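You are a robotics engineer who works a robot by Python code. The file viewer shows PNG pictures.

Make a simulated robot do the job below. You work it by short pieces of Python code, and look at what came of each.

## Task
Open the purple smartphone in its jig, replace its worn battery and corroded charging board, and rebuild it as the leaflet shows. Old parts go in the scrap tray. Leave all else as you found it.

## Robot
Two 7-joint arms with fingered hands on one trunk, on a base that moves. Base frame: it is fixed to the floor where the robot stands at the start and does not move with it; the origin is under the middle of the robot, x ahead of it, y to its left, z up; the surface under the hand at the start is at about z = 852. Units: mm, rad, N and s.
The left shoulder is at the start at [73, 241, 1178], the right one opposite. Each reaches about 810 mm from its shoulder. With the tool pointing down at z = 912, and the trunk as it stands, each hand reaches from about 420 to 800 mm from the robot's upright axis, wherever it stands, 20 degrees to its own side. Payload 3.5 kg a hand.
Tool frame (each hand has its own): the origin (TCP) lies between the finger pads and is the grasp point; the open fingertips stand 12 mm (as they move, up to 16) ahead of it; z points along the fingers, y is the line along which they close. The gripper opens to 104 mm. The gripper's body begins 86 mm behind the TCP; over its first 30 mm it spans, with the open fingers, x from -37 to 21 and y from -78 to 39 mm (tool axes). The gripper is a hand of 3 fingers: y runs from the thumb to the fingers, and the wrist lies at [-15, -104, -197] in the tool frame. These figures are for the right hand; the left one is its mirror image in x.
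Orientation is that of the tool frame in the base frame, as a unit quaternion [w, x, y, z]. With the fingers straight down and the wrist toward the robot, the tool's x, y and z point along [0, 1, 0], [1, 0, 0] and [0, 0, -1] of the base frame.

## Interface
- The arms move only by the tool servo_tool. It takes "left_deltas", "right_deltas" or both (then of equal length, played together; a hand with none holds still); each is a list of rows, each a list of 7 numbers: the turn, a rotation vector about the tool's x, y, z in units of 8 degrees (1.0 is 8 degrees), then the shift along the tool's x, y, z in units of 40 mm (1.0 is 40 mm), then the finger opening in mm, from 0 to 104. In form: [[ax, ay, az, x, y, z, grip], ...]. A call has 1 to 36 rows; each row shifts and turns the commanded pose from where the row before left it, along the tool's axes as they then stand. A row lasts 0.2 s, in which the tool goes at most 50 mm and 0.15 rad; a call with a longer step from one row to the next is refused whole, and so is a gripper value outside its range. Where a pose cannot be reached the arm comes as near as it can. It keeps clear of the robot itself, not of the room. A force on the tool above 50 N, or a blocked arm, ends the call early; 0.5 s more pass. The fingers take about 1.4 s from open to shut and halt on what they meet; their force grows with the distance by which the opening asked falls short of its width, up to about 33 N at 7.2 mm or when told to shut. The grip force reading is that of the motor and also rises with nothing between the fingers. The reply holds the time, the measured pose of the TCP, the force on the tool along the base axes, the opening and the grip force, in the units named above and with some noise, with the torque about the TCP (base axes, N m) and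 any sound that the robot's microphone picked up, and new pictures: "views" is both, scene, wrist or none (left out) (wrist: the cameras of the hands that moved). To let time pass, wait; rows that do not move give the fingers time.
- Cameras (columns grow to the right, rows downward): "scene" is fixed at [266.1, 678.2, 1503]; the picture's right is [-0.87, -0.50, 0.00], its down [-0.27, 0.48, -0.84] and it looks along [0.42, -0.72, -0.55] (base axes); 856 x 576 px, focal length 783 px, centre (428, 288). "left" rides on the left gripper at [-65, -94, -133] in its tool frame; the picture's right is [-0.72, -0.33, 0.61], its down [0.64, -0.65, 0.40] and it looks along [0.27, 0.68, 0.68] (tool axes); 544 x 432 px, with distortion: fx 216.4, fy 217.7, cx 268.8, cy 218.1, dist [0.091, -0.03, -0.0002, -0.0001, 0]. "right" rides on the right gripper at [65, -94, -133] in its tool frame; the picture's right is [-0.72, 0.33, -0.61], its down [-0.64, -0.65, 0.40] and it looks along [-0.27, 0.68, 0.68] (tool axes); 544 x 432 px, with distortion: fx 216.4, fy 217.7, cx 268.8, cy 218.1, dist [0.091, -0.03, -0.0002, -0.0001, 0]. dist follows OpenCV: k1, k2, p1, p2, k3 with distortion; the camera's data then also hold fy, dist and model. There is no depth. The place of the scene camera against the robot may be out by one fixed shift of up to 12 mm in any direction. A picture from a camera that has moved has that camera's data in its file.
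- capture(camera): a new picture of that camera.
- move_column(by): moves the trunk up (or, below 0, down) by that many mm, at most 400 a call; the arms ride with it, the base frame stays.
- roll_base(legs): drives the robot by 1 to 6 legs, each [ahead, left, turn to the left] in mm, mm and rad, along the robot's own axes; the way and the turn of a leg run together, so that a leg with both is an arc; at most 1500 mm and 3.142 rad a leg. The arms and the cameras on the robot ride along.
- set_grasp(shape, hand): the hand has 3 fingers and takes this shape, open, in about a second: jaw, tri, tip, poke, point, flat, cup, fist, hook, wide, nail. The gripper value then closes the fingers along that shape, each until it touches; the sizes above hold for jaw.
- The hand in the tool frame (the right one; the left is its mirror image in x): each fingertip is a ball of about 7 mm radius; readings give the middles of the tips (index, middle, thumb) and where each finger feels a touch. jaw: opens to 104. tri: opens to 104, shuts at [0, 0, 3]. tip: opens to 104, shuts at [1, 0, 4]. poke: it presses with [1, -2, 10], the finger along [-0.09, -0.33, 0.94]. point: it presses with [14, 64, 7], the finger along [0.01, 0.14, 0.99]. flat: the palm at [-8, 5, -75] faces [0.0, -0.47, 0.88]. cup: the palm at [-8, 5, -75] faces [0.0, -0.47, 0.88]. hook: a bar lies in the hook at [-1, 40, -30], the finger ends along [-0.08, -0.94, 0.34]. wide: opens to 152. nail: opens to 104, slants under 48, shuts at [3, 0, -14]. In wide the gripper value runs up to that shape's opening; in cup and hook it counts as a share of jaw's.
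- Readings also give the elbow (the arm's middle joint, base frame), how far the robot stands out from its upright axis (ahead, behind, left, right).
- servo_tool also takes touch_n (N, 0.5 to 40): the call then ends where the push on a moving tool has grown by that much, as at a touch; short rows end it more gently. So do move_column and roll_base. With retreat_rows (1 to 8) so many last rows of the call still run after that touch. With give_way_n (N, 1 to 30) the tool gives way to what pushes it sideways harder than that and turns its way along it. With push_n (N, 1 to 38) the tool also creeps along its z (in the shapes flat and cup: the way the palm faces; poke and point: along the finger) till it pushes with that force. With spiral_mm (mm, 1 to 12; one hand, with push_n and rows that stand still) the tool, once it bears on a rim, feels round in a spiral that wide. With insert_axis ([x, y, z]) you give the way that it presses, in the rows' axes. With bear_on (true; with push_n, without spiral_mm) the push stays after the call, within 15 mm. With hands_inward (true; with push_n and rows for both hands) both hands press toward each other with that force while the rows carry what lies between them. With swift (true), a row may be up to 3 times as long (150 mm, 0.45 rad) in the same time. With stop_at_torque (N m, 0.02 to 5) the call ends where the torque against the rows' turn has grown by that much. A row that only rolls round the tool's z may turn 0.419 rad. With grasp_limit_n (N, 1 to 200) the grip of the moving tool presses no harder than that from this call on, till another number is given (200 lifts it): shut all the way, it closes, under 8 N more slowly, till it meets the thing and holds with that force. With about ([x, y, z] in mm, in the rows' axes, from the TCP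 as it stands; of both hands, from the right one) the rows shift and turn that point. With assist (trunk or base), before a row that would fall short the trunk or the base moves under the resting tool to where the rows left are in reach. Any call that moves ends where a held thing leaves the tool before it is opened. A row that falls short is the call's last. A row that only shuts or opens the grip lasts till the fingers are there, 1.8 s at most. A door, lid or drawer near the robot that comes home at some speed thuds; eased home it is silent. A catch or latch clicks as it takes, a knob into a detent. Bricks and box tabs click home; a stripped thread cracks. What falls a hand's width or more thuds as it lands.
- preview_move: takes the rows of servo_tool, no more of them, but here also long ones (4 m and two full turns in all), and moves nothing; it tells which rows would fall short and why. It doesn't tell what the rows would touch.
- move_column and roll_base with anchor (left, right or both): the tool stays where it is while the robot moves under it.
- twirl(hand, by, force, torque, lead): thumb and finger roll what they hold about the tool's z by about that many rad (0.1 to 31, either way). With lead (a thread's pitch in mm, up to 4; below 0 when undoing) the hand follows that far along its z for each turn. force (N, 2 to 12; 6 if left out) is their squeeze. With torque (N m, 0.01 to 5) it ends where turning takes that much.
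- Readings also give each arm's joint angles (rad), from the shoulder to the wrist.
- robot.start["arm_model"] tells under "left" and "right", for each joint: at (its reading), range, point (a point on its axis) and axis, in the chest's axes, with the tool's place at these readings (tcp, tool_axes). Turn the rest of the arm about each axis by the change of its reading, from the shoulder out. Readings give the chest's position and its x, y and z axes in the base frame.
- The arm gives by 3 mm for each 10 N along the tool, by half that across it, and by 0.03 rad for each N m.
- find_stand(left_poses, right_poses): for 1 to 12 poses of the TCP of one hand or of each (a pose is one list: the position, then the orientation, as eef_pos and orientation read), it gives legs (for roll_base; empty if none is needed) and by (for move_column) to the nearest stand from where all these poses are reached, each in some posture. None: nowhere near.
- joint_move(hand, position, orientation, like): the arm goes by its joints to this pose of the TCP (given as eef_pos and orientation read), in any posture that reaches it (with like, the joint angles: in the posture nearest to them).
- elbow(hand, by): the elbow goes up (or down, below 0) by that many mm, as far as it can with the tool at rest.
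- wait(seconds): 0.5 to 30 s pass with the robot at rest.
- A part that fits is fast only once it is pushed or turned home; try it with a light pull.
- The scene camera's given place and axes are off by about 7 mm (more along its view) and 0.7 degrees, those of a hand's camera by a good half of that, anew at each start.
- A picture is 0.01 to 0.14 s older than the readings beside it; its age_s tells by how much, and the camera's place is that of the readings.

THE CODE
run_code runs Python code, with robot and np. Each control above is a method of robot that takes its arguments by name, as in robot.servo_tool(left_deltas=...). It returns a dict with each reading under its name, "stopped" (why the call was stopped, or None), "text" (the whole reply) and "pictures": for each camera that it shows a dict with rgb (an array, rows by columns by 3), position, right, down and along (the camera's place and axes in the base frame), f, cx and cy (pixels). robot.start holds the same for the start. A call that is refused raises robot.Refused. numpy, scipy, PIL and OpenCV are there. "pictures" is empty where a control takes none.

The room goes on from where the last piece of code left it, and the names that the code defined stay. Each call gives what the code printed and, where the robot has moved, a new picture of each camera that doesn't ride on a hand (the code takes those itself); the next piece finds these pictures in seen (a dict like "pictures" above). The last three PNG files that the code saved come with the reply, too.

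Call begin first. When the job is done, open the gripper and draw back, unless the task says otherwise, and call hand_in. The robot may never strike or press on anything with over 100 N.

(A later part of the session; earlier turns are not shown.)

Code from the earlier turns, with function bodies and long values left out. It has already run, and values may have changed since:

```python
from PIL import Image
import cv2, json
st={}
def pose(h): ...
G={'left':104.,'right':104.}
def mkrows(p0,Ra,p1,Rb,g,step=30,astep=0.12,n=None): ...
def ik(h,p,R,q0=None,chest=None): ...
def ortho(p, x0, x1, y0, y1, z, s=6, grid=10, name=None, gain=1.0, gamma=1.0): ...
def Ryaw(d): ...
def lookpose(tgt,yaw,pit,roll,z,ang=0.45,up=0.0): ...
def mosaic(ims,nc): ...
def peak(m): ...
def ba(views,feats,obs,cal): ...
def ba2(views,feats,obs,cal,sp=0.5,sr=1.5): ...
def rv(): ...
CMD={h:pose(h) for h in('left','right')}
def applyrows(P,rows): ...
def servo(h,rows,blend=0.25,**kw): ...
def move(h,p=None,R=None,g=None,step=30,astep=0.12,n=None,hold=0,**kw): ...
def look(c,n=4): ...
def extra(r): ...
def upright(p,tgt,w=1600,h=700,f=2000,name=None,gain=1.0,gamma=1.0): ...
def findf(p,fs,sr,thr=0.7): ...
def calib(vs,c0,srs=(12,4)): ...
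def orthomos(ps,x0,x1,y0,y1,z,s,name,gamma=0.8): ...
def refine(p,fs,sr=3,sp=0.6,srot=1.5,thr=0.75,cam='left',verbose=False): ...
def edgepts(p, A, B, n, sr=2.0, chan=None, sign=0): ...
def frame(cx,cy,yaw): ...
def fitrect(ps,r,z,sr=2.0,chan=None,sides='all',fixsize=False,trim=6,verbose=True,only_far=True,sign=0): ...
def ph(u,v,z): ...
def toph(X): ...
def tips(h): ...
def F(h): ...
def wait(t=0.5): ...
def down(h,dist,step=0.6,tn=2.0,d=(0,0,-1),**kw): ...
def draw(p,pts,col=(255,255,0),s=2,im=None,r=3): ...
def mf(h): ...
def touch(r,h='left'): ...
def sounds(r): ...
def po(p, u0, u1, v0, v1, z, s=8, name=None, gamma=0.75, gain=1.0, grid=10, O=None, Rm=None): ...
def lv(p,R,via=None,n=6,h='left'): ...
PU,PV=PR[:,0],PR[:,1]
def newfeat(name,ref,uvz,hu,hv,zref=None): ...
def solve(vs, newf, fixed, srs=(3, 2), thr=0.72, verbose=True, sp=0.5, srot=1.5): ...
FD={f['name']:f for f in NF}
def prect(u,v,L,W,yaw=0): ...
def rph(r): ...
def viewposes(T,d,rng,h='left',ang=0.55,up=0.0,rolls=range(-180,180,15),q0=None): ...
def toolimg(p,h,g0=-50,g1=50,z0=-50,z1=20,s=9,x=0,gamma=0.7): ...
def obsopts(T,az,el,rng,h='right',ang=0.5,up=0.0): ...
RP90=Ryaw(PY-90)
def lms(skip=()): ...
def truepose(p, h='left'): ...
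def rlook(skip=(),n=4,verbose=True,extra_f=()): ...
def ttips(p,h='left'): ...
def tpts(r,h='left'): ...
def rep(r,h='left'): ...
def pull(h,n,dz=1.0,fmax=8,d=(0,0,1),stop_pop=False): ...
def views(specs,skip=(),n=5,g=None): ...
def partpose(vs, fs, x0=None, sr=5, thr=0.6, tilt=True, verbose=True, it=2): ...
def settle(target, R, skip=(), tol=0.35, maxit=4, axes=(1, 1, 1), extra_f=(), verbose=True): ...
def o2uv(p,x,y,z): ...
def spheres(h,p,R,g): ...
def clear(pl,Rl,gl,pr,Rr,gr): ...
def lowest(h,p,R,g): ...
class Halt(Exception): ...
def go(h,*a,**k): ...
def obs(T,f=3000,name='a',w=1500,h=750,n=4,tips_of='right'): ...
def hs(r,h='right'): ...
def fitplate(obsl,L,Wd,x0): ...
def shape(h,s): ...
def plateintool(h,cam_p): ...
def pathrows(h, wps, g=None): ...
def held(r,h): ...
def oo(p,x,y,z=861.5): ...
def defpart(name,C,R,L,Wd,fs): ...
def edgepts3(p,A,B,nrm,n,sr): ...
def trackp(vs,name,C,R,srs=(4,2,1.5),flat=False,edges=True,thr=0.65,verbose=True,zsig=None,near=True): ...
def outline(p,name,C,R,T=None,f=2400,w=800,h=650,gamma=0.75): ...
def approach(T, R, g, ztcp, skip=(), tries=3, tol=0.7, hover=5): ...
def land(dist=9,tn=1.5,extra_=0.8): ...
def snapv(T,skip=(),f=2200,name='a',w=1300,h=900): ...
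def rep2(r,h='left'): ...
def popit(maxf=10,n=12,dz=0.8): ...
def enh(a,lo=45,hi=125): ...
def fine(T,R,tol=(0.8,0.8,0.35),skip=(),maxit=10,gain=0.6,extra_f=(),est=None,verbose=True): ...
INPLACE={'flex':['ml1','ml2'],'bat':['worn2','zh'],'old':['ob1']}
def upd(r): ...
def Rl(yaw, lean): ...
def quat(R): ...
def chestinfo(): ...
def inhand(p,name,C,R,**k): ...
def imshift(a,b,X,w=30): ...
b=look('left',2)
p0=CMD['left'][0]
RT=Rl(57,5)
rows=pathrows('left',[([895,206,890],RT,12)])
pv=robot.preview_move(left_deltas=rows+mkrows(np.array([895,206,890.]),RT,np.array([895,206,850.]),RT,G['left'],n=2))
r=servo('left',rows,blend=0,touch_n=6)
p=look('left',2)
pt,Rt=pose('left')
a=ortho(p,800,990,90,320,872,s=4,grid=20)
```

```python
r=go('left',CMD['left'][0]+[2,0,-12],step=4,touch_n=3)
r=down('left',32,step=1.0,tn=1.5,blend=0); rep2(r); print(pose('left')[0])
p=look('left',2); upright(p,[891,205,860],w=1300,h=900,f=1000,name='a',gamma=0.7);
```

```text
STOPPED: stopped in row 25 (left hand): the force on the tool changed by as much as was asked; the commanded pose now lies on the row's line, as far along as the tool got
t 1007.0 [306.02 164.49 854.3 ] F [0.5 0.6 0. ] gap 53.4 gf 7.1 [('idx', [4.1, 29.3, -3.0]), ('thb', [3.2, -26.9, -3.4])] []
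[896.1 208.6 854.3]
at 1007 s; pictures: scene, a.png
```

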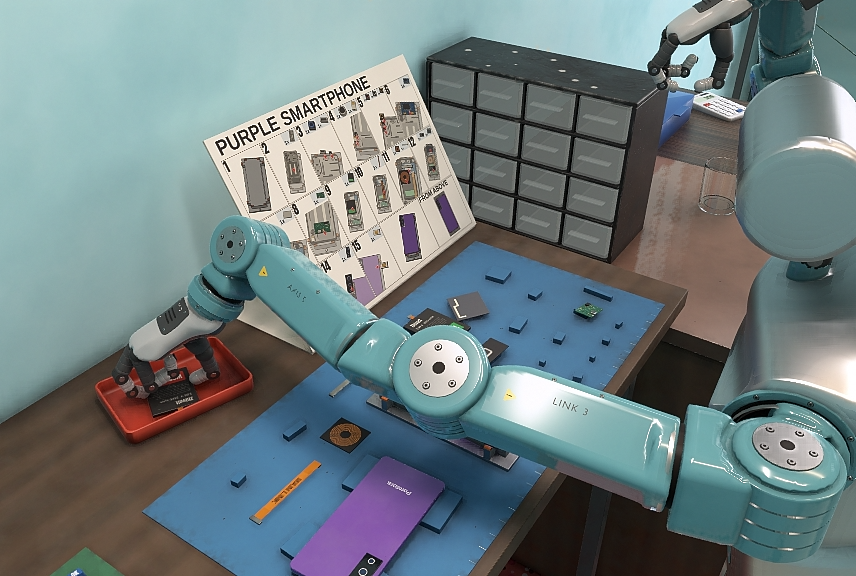

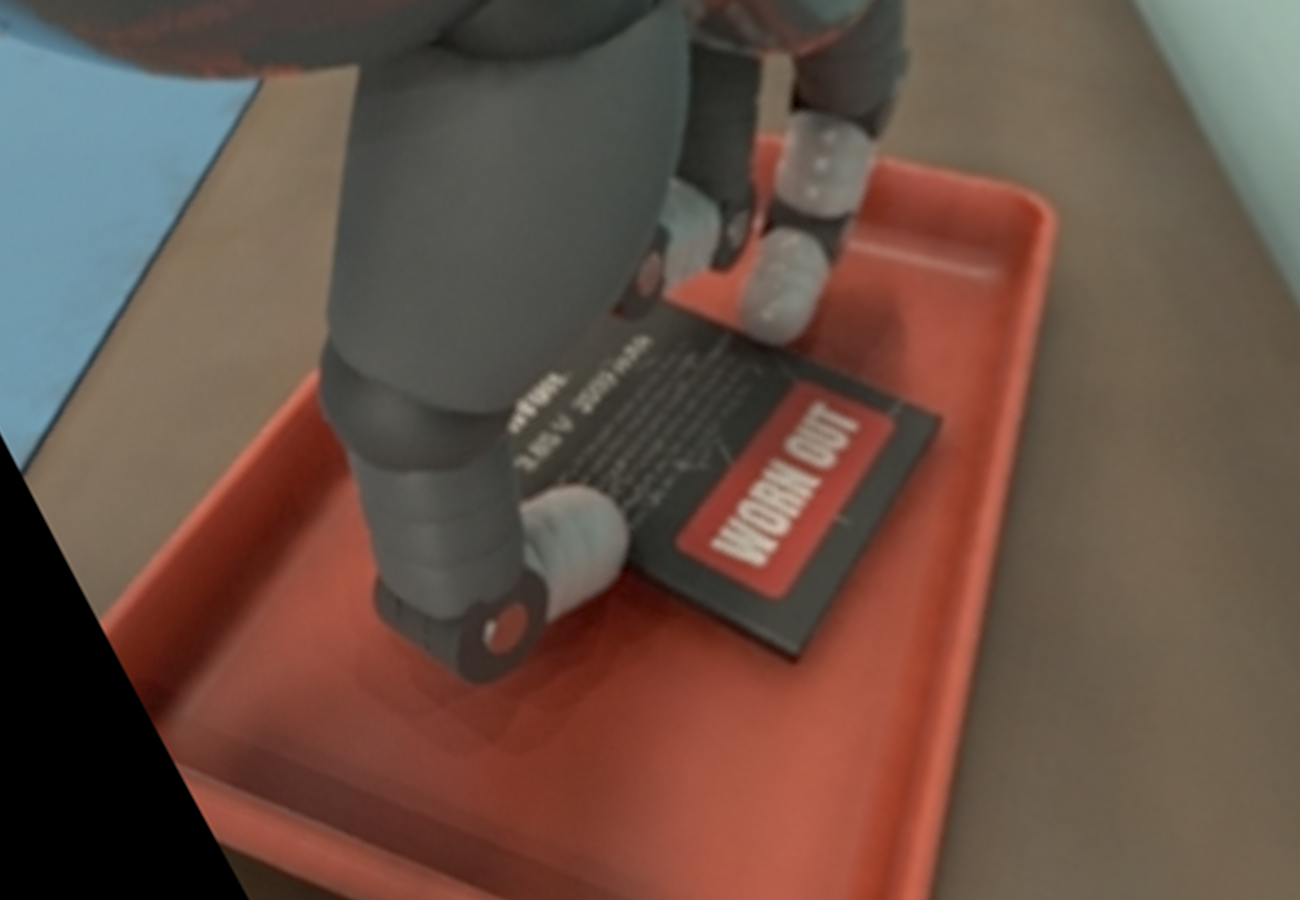

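```python
r=move('left',CMD['left'][0]+[0,0,1.5],g=57,hold=3,blend=0); rep2(r)
r=go('left',CMD['left'][0]+[0,0,8],step=4); rep2(r); r=go('left',CMD['left'][0]+[-10,0,45],step=15)
r=go('left',[800,200,930],Rl(30,10),step=20,hold=1)
p=look('left',3); Image.fromarray(ortho(p,800,990,90,320,858,s=4,grid=20)).save('a.png'); pTray=p
r=go('left',[740,170,950],Ryaw(0),step=20)
r=upd(robot.move_column(by=185,anchor='both')); print(r['stopped']); CMD['left']=pose('left');CMD['right']=pose('right'); chestinfo(); print(st['left_elbow'])
```

```text
t 1008.2 [306.63 164.43 857.1 ] F [ 0.  -0.2  0.1] gap 56.8 gf 0.0 [('thb', [2.8, -32.9, 0.5])] []
t 1009.0 [307.87 163.81 864.2 ] F [0.2 0.6 0.4] gap 56.9 gf 0.1 [] []
None
[144.9, -104.4, 1180.7] [[0.989, 0.002, -0.149], [-0.002, 1.0, 0.0], [0.149, 0.0, 0.989]] [-276.0, 478.0]
[393.9, 311.2, 1092.0]
at 1016 s; pictures: scene, a.png
```

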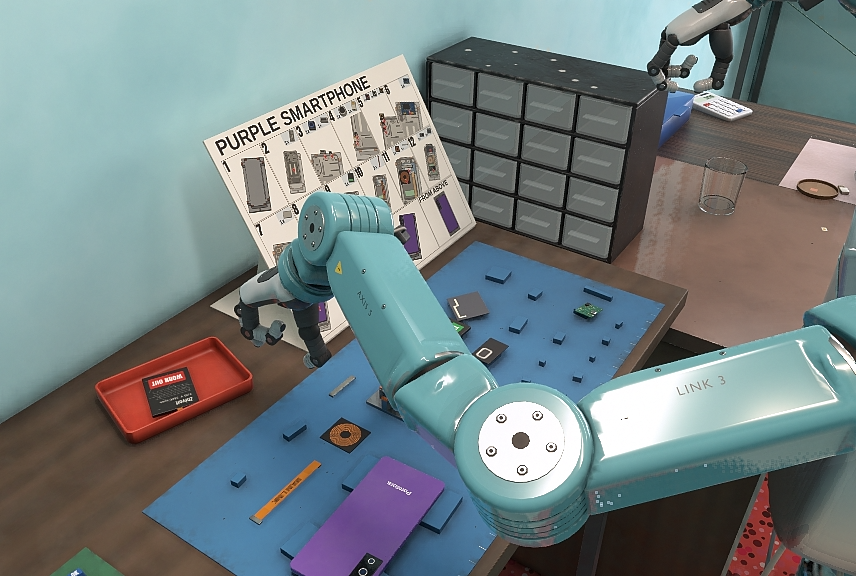

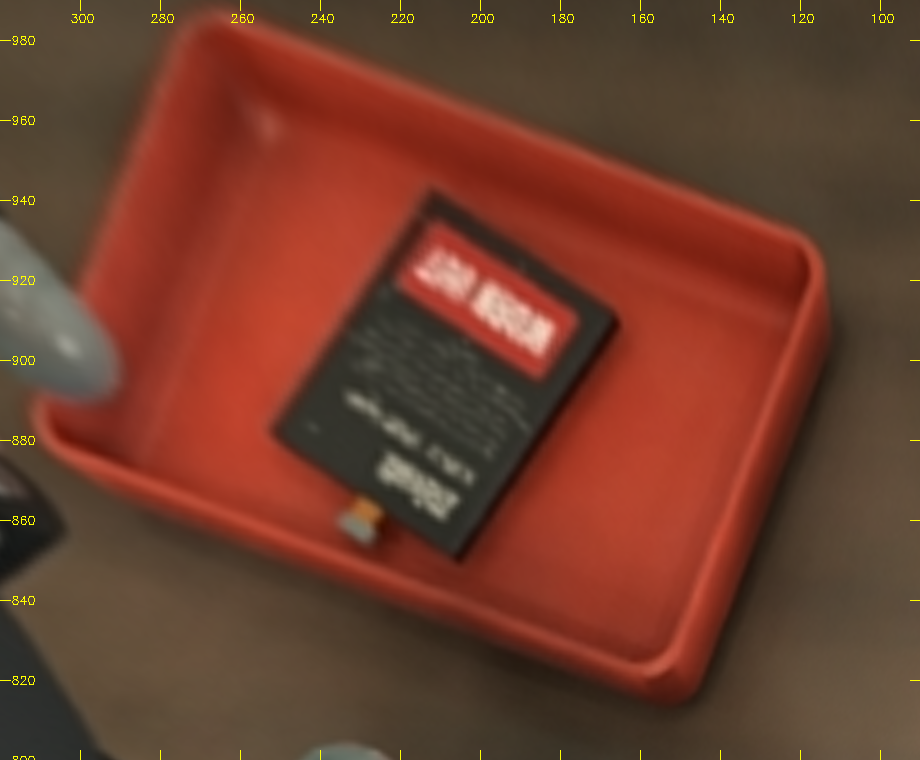

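```python
Tg=ph(-55,-5,877)
go('left',ph(-20,40,930),Ryaw(0),g=30,step=25)
specs=[(Tg,0,0,0,895,0.45,0),(Tg,-45,0,0,895,0.45,0),(Tg,-90,0,0,895,0.45,0),(Tg,-125,0,0,895,0.45,0),(Tg,40,0,0,895,0.45,0)]
for s_ in specs:
    p_,R_=lookpose(*s_[:6],up=s_[6]); print(p_,ik('left',p_,R_)[1])
VB=views(specs,n=6)
Image.fromarray(mosaic([po(v,-88,-38,-42,42,876.3,s=10) for v in VB[:4]],2)).save('a.png')
Image.fromarray(mosaic([upright(v,ph(-66,-8,876),w=900,h=650,f=2300,gamma=0.7)['rgb'] for v in VB[:4]],2)).save('b.png')
po(VB[1],-85,60,-42,42,875.3,s=7,name='c');
```

```text
[538.18 139.76 895.  ] 0.0021944380547039522
[588.73 107.81 895.  ] 0.012205669326493583
[601.89  49.47 895.  ] 0.017354911773579337
[580.34   7.71 895.  ] 0.052535606070467325
[485.58 130.28 895.  ] 0.1385699533002909
at 1034 s; pictures: scene, a.png, b.png, c.png
```

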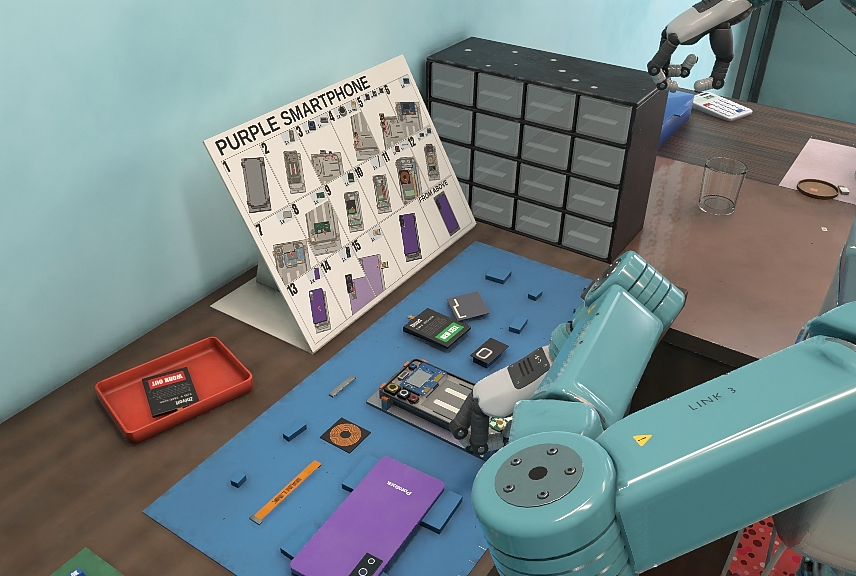

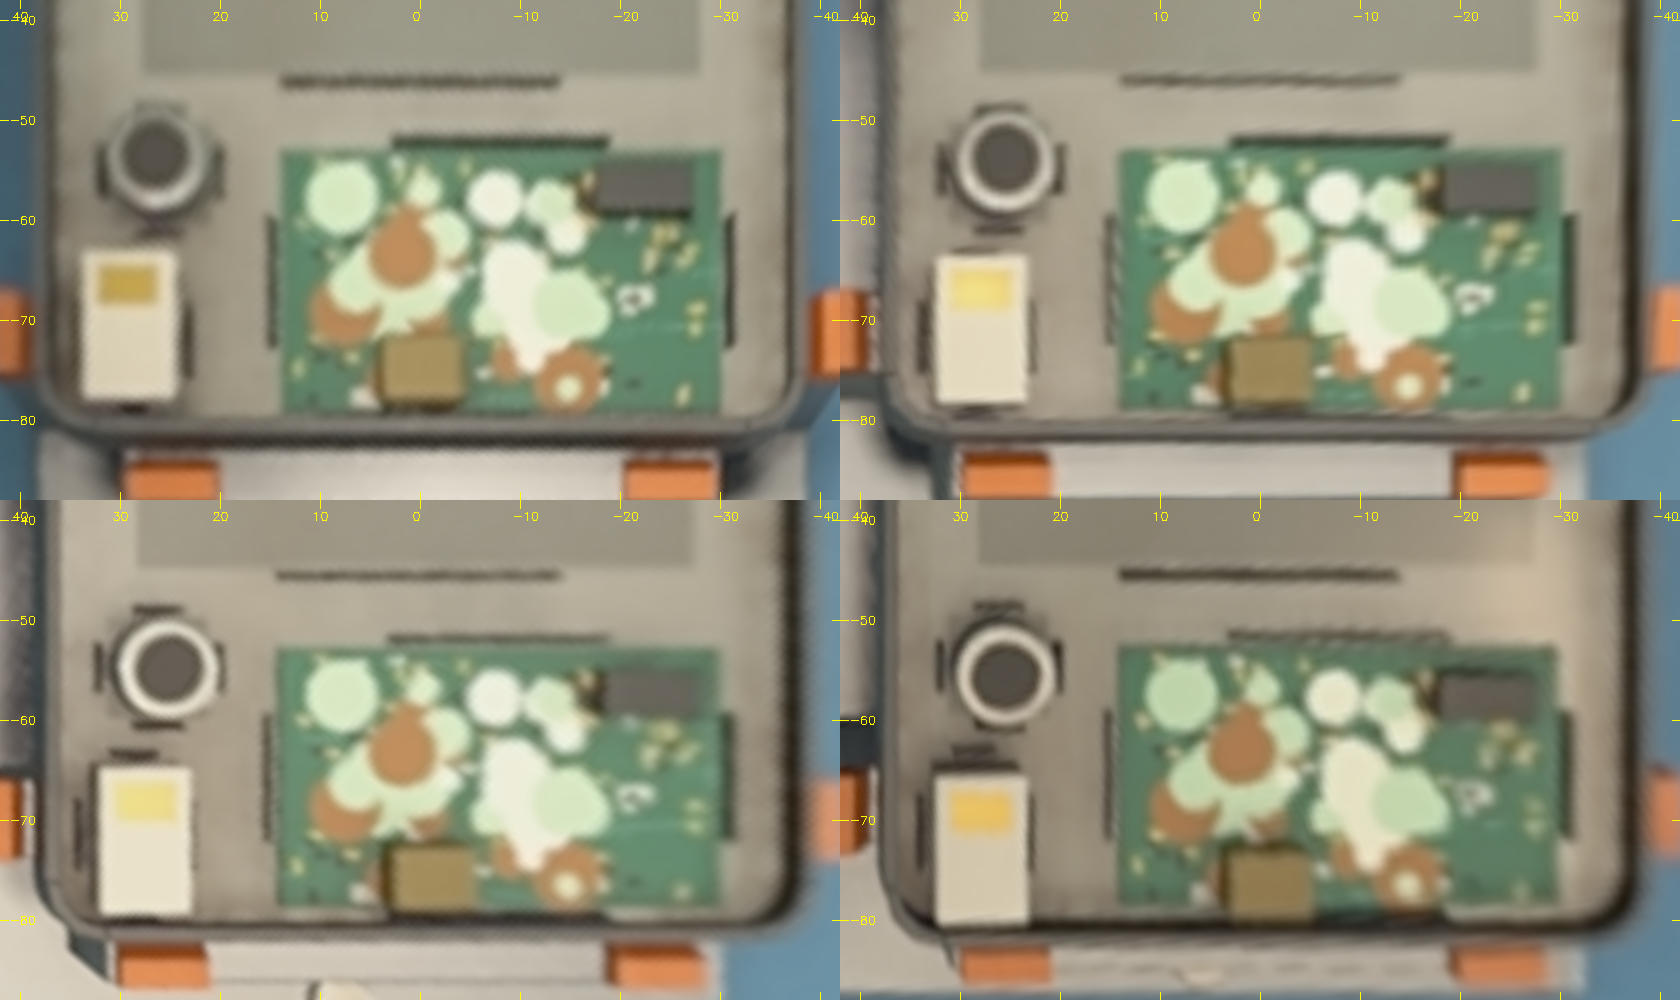

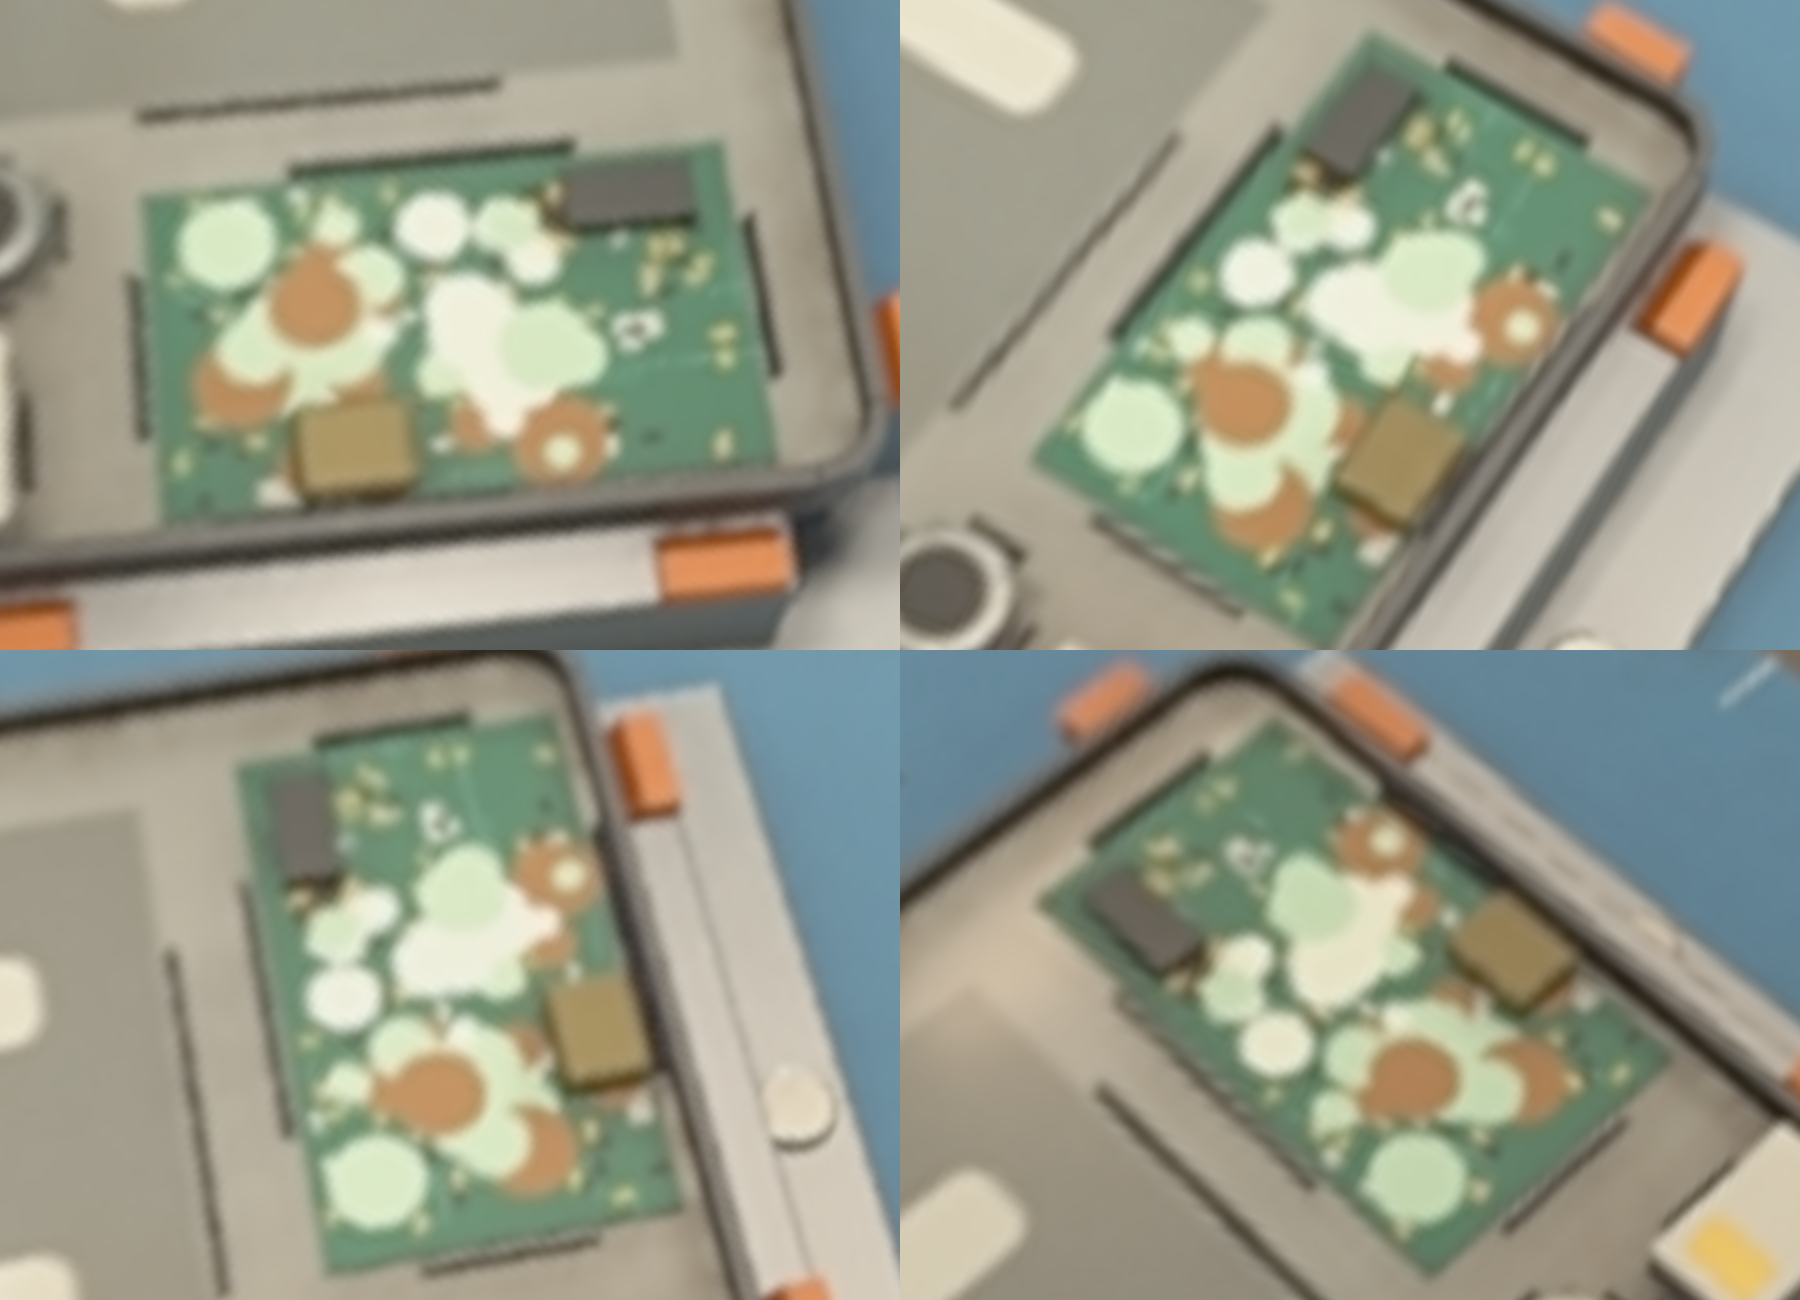

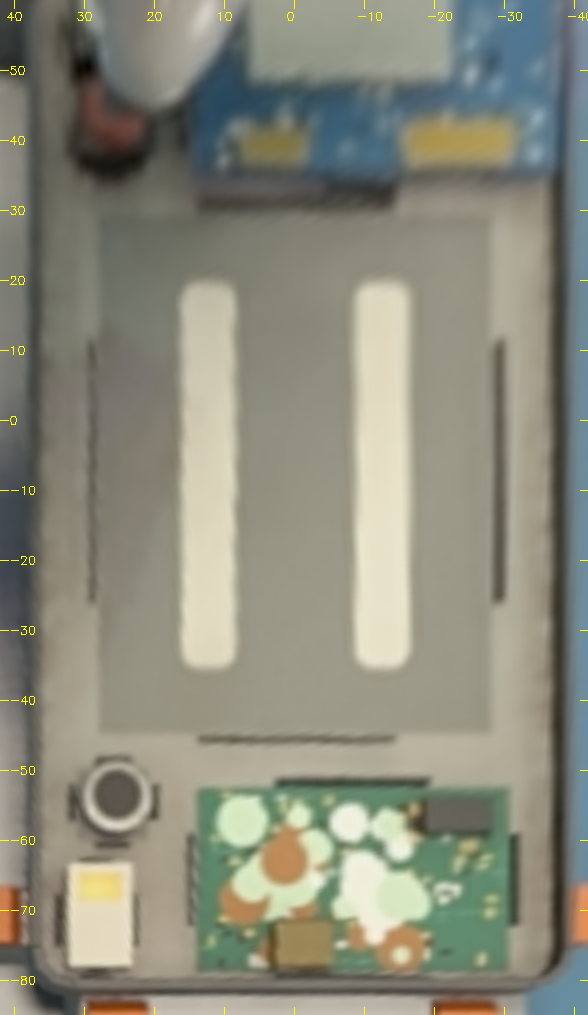

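```python
for z in (877.8,878.3,878.8):
    r_=fitrect(VB,prect(-75.3,0,7,8.6),z,only_far=False,trim=1,sr=1.2,verbose=True); print(z,rph(r_))
for z in (877.3,877.8,878.3):
    r_=fitrect(VB,prect(-57,-22,5,9),z,only_far=False,trim=1,sr=1.2,verbose=True); print(z,rph(r_))
r_=fitrect(VB,prect(-66,-8,26.3,44.1),876.26,only_far=False,trim=1,sr=1.0); print(rph(r_))
nf=[newfeat('bayA',VB[1],(-33,12.3,875.3),5,6),newfeat('bayB',VB[1],(-33,-12.3,875.3),5,6),newfeat('rib1',VB[1],(-45.7,13,876.2),3,4),newfeat('rib2',VB[1],(-45.7,-13,876.2),3,4),newfeat('clipNR',VB[1],(-86,-24.5,879),4,6)]
solve(VB,nf,lms());
for f in nf: FD[f['name']]=f
```

```text
rect [505.19  68.9   -0.28   7.01   9.69] n [11, 15, 10, 13] med 0.22
877.8 [-75.06  -0.15   3.42   7.01   9.69]
rect [505.1   69.32  -1.11   6.97   9.35] n [12, 15, 9, 13] med 0.17
878.3 [-75.17   0.27   2.59   6.97   9.35]
rect [504.96  69.4   -3.23   6.58   9.51] n [11, 15, 9, 13] med 0.14
878.8 [-75.32   0.34   0.47   6.58   9.51]
rect [521.94  45.87  -5.22   6.74  10.7 ] n [12, 15, 9, 10] med 0.17
877.3 [-56.86 -22.04  -1.52   6.74  10.7 ]
rect [521.79  46.11  -7.58   6.86  10.92] n [8, 15, 9, 9] med 0.19
877.8 [-57.02 -21.82  -3.88   6.86  10.92]
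rect [521.89  45.82  -7.05   5.86  10.01] n [9, 11, 8, 9] med 0.33
878.3 [-56.91 -22.1   -3.35   5.86  10.01]
rect [513.39  60.53  -3.76  27.08  44.43] n [25, 32, 25, 26] med 0.22
[-66.33  -7.97  -0.06  27.08  44.43]
bayA [-33.01  12.4  875.24] 5 0.03
bayB [-32.98 -12.2  875.21] 5 0.05
rib1 [-45.42  13.13 875.53] 5 0.12
rib2 [-45.46 -13.27 875.53] 5 0.14
clipNR [-86.03 -24.43 878.96] 1 0.0
fixed obs 33 max d [1.03 0.78 1.44 1.46 0.74 2.84]
at 1034 s; pictures: none, as the robot has not moved
```

```python
INPLACE['bay']=['bayA','bayB']
go('left',CMD['left'][0]+[0,0,25],g=12,step=15)
T=ph(-70.6,0.0,868.5)
go('left',T+[0,0,50],RP90,step=25)
p=approach(T,RP90,12,868.5,hover=7,tries=4,tol=0.8)
p=rlook(); print(toph(truepose(p)[0]))
upright(p,ph(-72,0,877),w=1300,h=900,f=2200,name='a',gamma=0.7);
```

```text
hover err [1.72 1.62 1.41] [ 0.03  0.32 -0.19] True
  hover err [-1.64  0.31  0.46] [ 0.16  0.35 -0.14] True
  hover err [ 0.91 -0.4   1.6 ] [ 0.03  0.29 -0.24] True
  hover err [-0.69  0.78  0.68] [ 0.17  0.36 -0.23] True
['ringY', 'ringW', 'clipRF', 'shield'] d [-0.93 -0.18  0.34 -0.7   0.73 -0.49] rms 0.19613917032599726
[-69.99  -0.55 875.63]
at 1045 s; pictures: scene, a.png
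```

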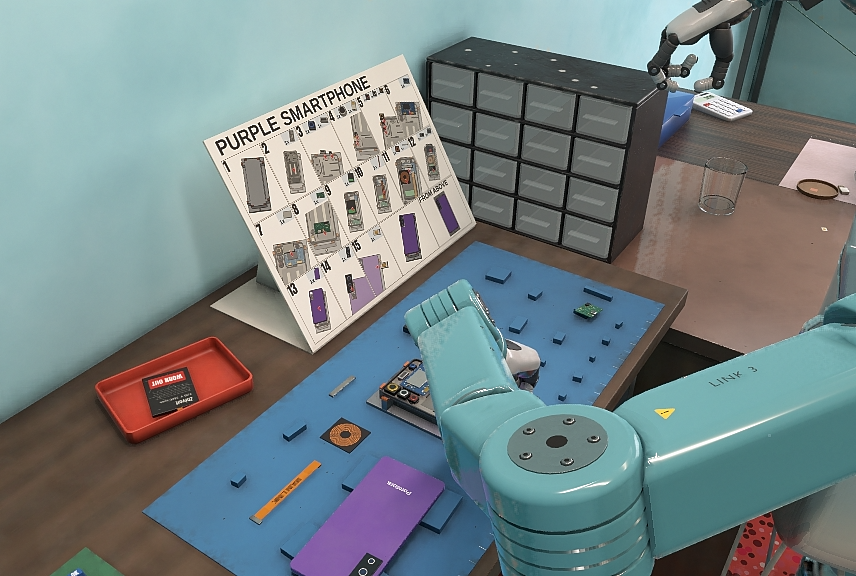

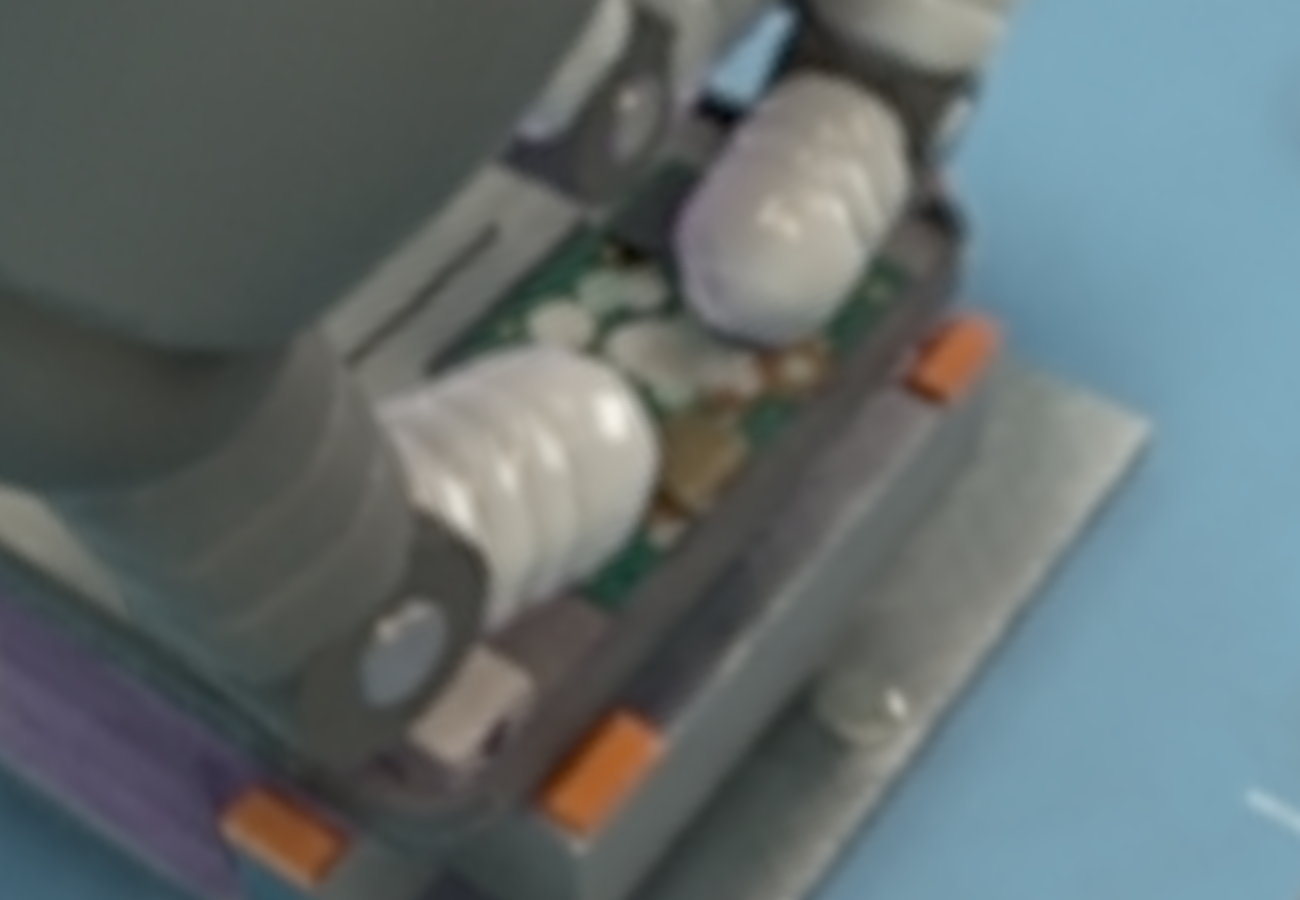

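```python
r=down('left',10,step=0.5,tn=1.5,blend=0); rep(r)
r=wait(0.5); rep(r); print(touch(r,'left'), r['left_moment'])
p=snapv(ph(-72,0,877),f=2200)
```

```text
STOPPED: stopped in row 16 (left hand): the force on the tool changed by as much as was asked; the commanded pose now lies on the row's line, as far along as the tool got
[-70.67   0.34 869.2 ] F [ 0.2  0.2 -0.4] gap 12.3 gf 0.0 [] []
[-70.66   0.24 869.2 ] F [-0.1  0.1  0.4] gap 12.2 gf 0.0 [] []
None [0.04, 0.0, 0.01]
true [-71.16  -0.68 868.68]
at 1049 s; pictures: scene, a.png
```

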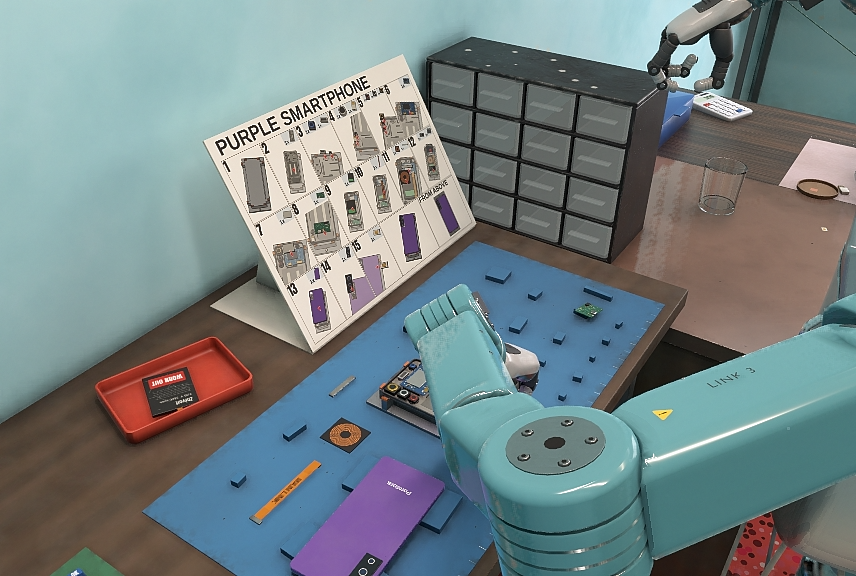

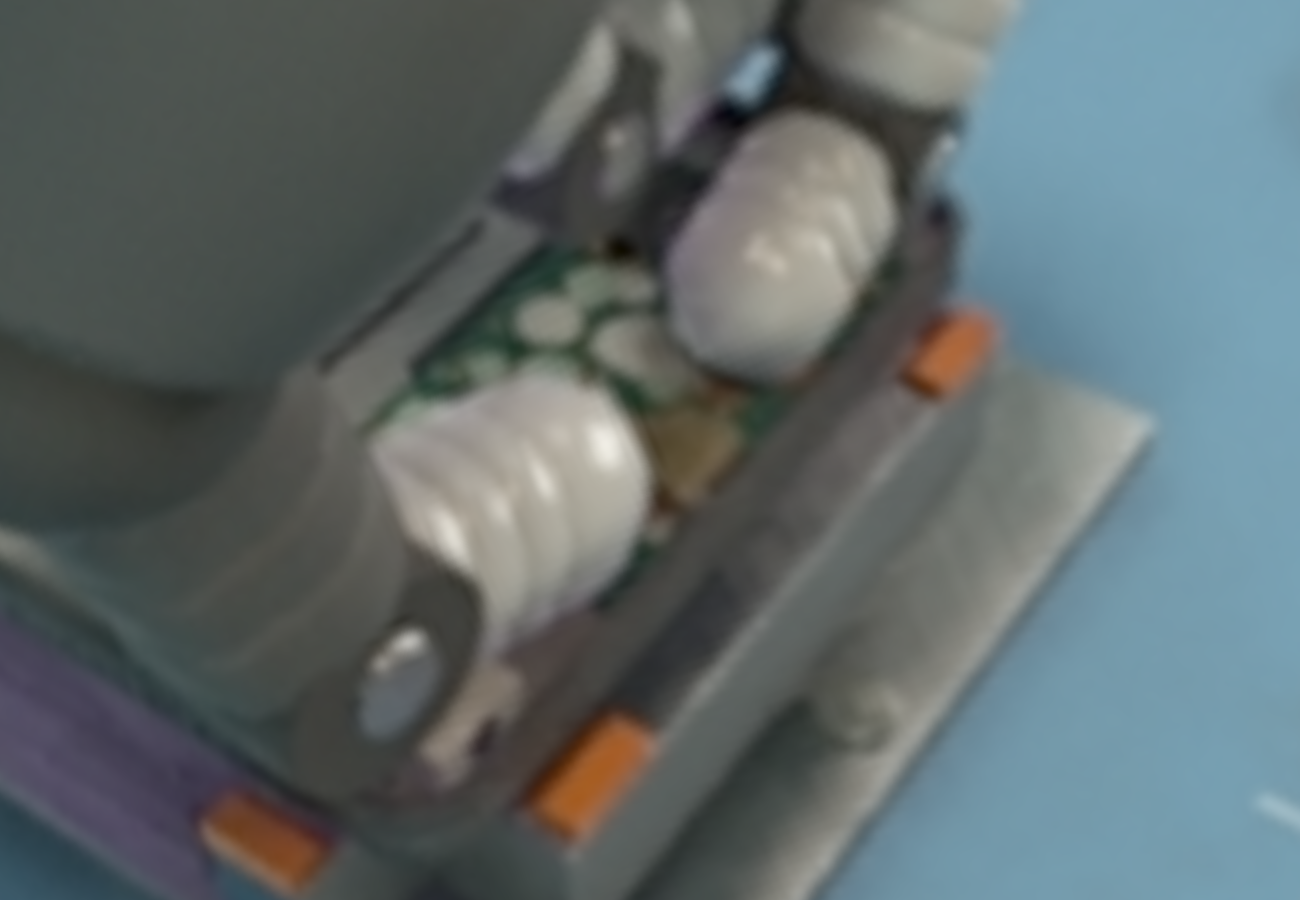

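```python
r=move('left',CMD['left'][0]+[0,0,-0.6],hold=2,blend=0); rep(r)
r=move('left',g=0,hold=5,blend=0,grasp_limit_n=8); rep2(r); rep(r)
p=snapv(ph(-72,0,877),f=2200,skip=('old',))
```

```text
[-69.62   1.11 869.7 ] F [0.  0.3 1. ] gap 12.2 gf 0.2 [('thb', [-70.8, 25.1, 879.3])] []
t 1051.3 [-70.16   0.27 869.3 ] F [ 0.6 -1.8  1.5] gap 5.1 gf 7.9 [('idx', [-2.7, 2.8, -8.1]), ('thb', [-2.4, -4.7, -9.2])] []
[-70.16   0.27 869.3 ] F [ 0.6 -1.8  1.5] gap 5.1 gf 7.9 [('idx', [-72.9, -2.5, 877.4]), ('thb', [-72.6, 5.0, 878.5])] []
true [-70.91  -0.46 868.95]
at 1051 s; pictures: scene, a.png
```

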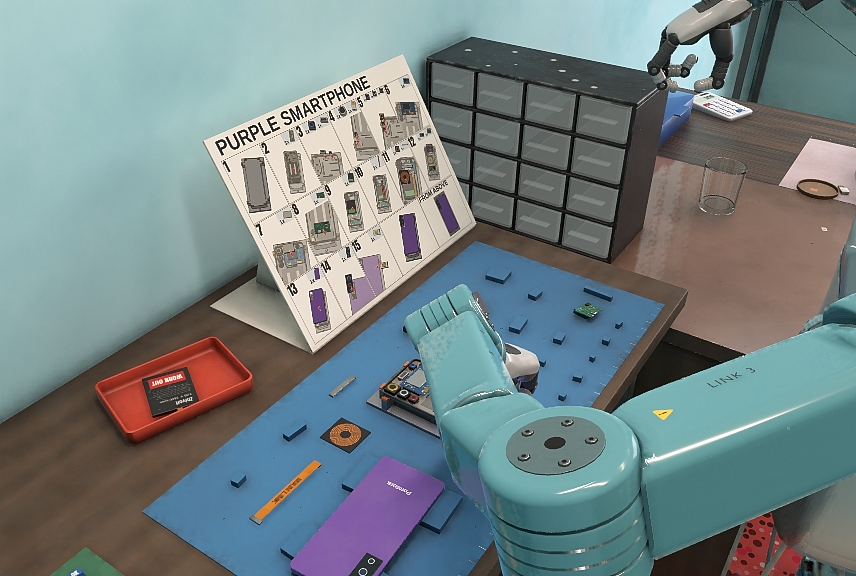

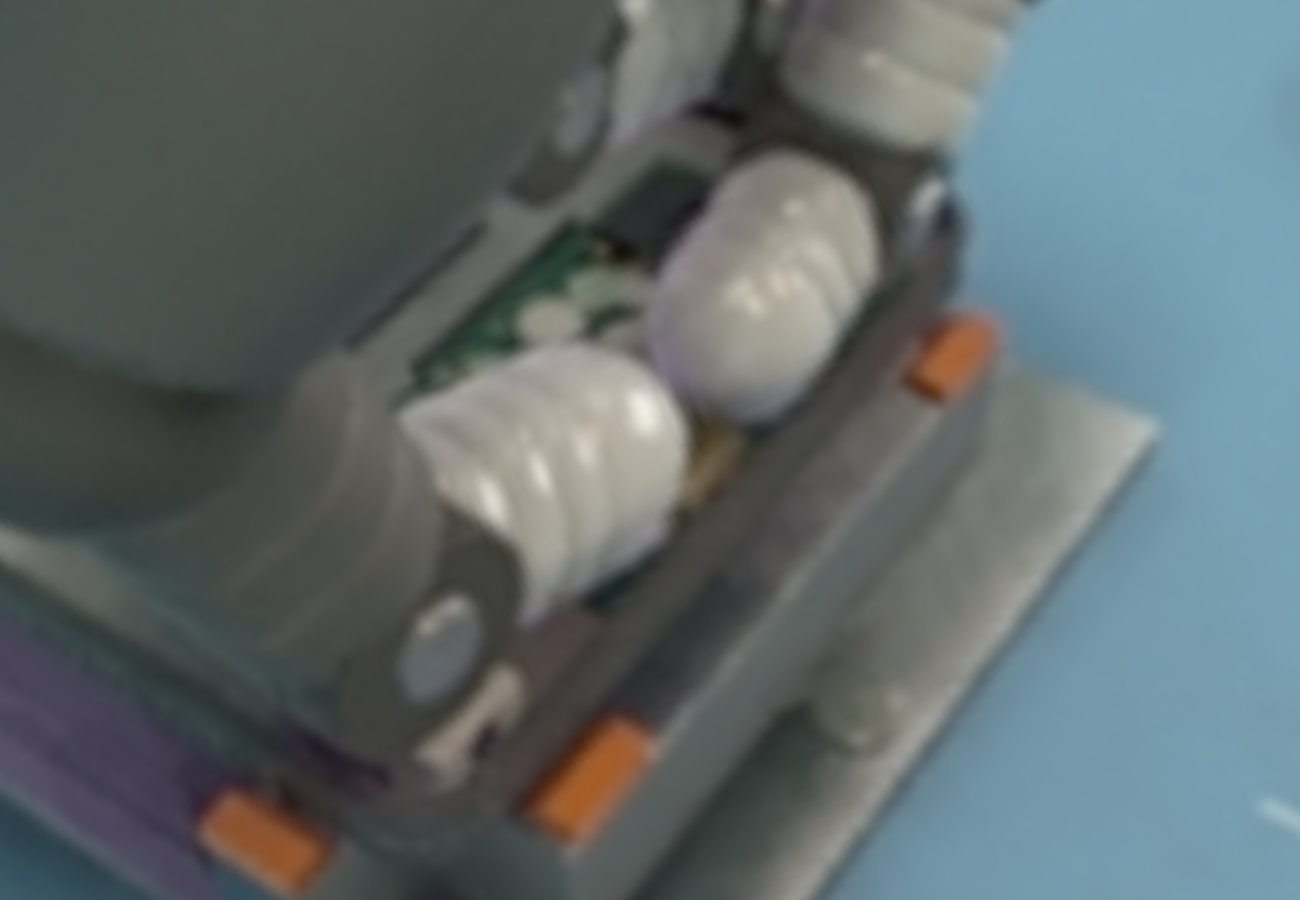

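```python
INPLACE.pop('old',None)
r,ok=popit(maxf=7,n=10,dz=0.6); print(ok); rep(r)
p=snapv(ph(-72,0,877),f=2200)
```

```text
t 1052.0 [-70.15   0.07 869.3 ] F [ 0.6 -0.7  0.4] gap 5.1 gf 7.7 [('idx', [-2.8, 3.5, -8.5]), ('thb', [-1.7, -5.1, -9.6])] []
t 1052.7 [-70.15   0.07 869.3 ] F [ 0.1 -0.6 -0.1] gap 5.1 gf 7.7 [('idx', [-3.4, 3.6, -7.8]), ('thb', [-1.5, -5.3, -9.7])] []
t 1053.4 [-70.26   0.27 869.6 ] F [ 1.5 -2.9 -2.4] gap 4.8 gf 7.3 [('idx', [-2.1, 3.8, -7.4]), ('thb', [-2.5, -5.6, -8.8])] []
t 1054.1 [-70.26   0.27 869.6 ] F [ 1.2 -2.6 -1.6] gap 4.8 gf 8.0 [('idx', [-2.0, 3.9, -8.6]), ('thb', [-1.8, -5.2, -9.7])] []
t 1054.8 [-69.55   0.01 870.1 ] F [ 0.5 -1.4 -3.2] gap 2.9 gf 7.5 [('idx', [-1.4, 3.9, -7.0]), ('thb', [-2.2, -5.1, -7.9])] []
   >> 1055.5 heard: pop
t 1055.5 [-69.68   0.5  871.6 ] F [ 0.2 -0.2 -0. ] gap 2.5 gf 7.9 [('idx', [-2.1, 3.1, -6.1]), ('thb', [-2.2, -5.2, -7.7])] ['heard: pop']
True
[-69.68   0.5  871.6 ] F [ 0.2 -0.2 -0. ] gap 2.5 gf 7.9 [('idx', [-71.8, -2.6, 877.7]), ('thb', [-71.9, 5.7, 879.3])] ['heard: pop']
true [-69.91   0.39 871.86]
at 1056 s; pictures: scene, a.png
```

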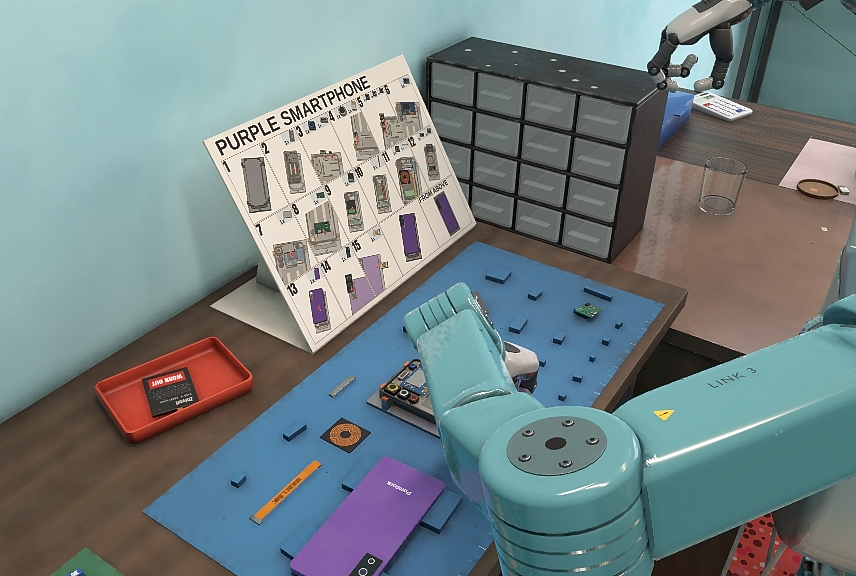

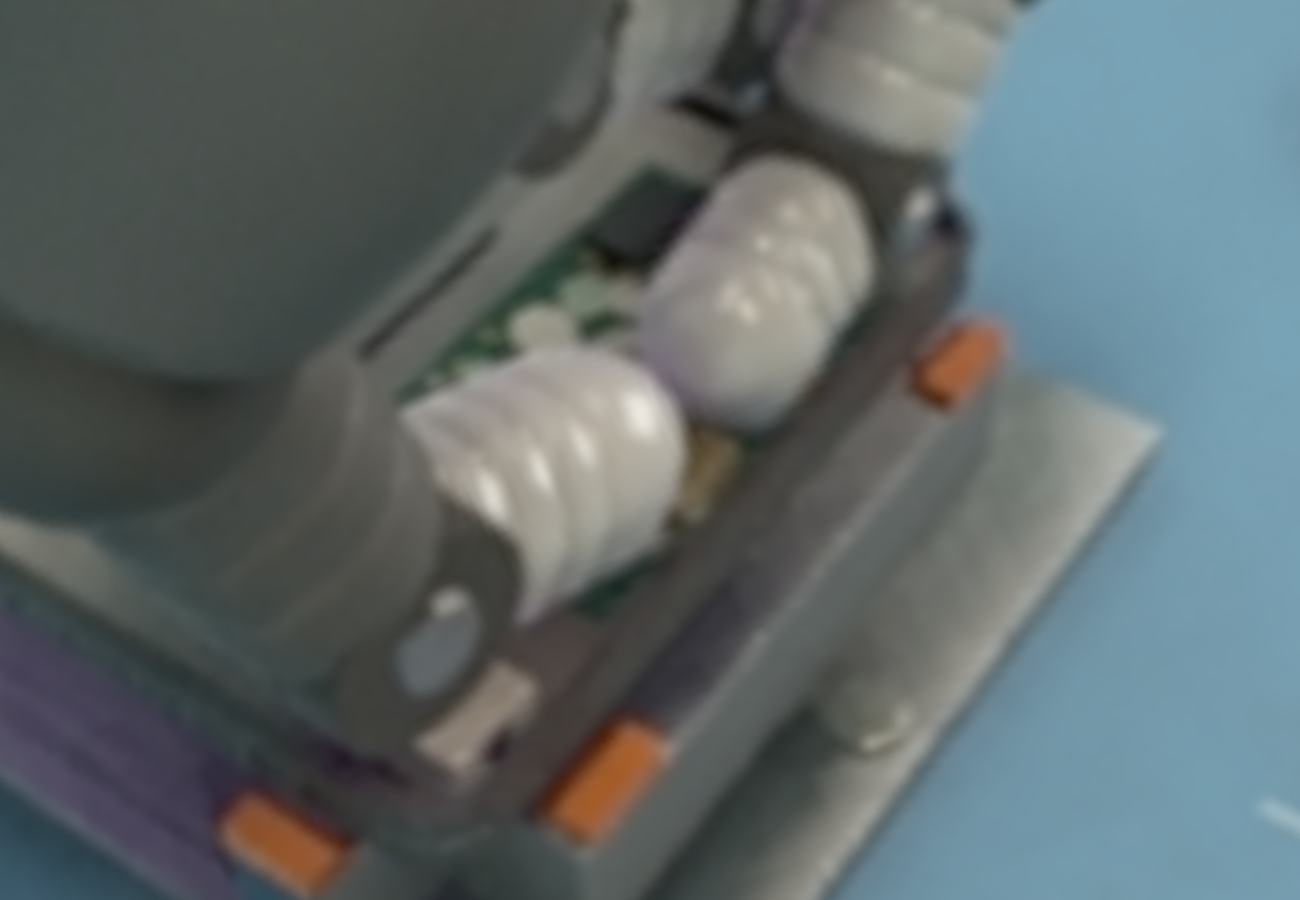

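```python
r=move('left',CMD['left'][0]+[0,0,6]+PU*1.0,step=1.5,hold=1,blend=0); rep2(r)
a=look('left',2); r=wait(2); rep2(r); b=look('left',2)
print(imshift(a,b,ph(-57,-12,882)),imshift(a,b,ph(-77,0,884)))
upright(b,ph(-70,0,882),w=1300,h=900,f=2000,name='a',gamma=0.7);
```

```text
t 1057.0 [-70.93   1.23 878.3 ] F [-0.1 -0.2  0.2] gap 2.5 gf 8.4 [('idx', [-1.8, 2.6, -7.0]), ('thb', [-1.5, -5.3, -8.3])] []
t 1059.0 [-71.03   1.32 878.1 ] F [-0.3 -0.  -0.2] gap 2.5 gf 8.2 [('idx', [-2.0, 3.1, -7.0]), ('thb', [-2.1, -5.9, -7.5])] []
[-0.   -0.01  1.  ] [-0.01 -0.02  1.  ]
at 1059 s; pictures: scene, a.png
```

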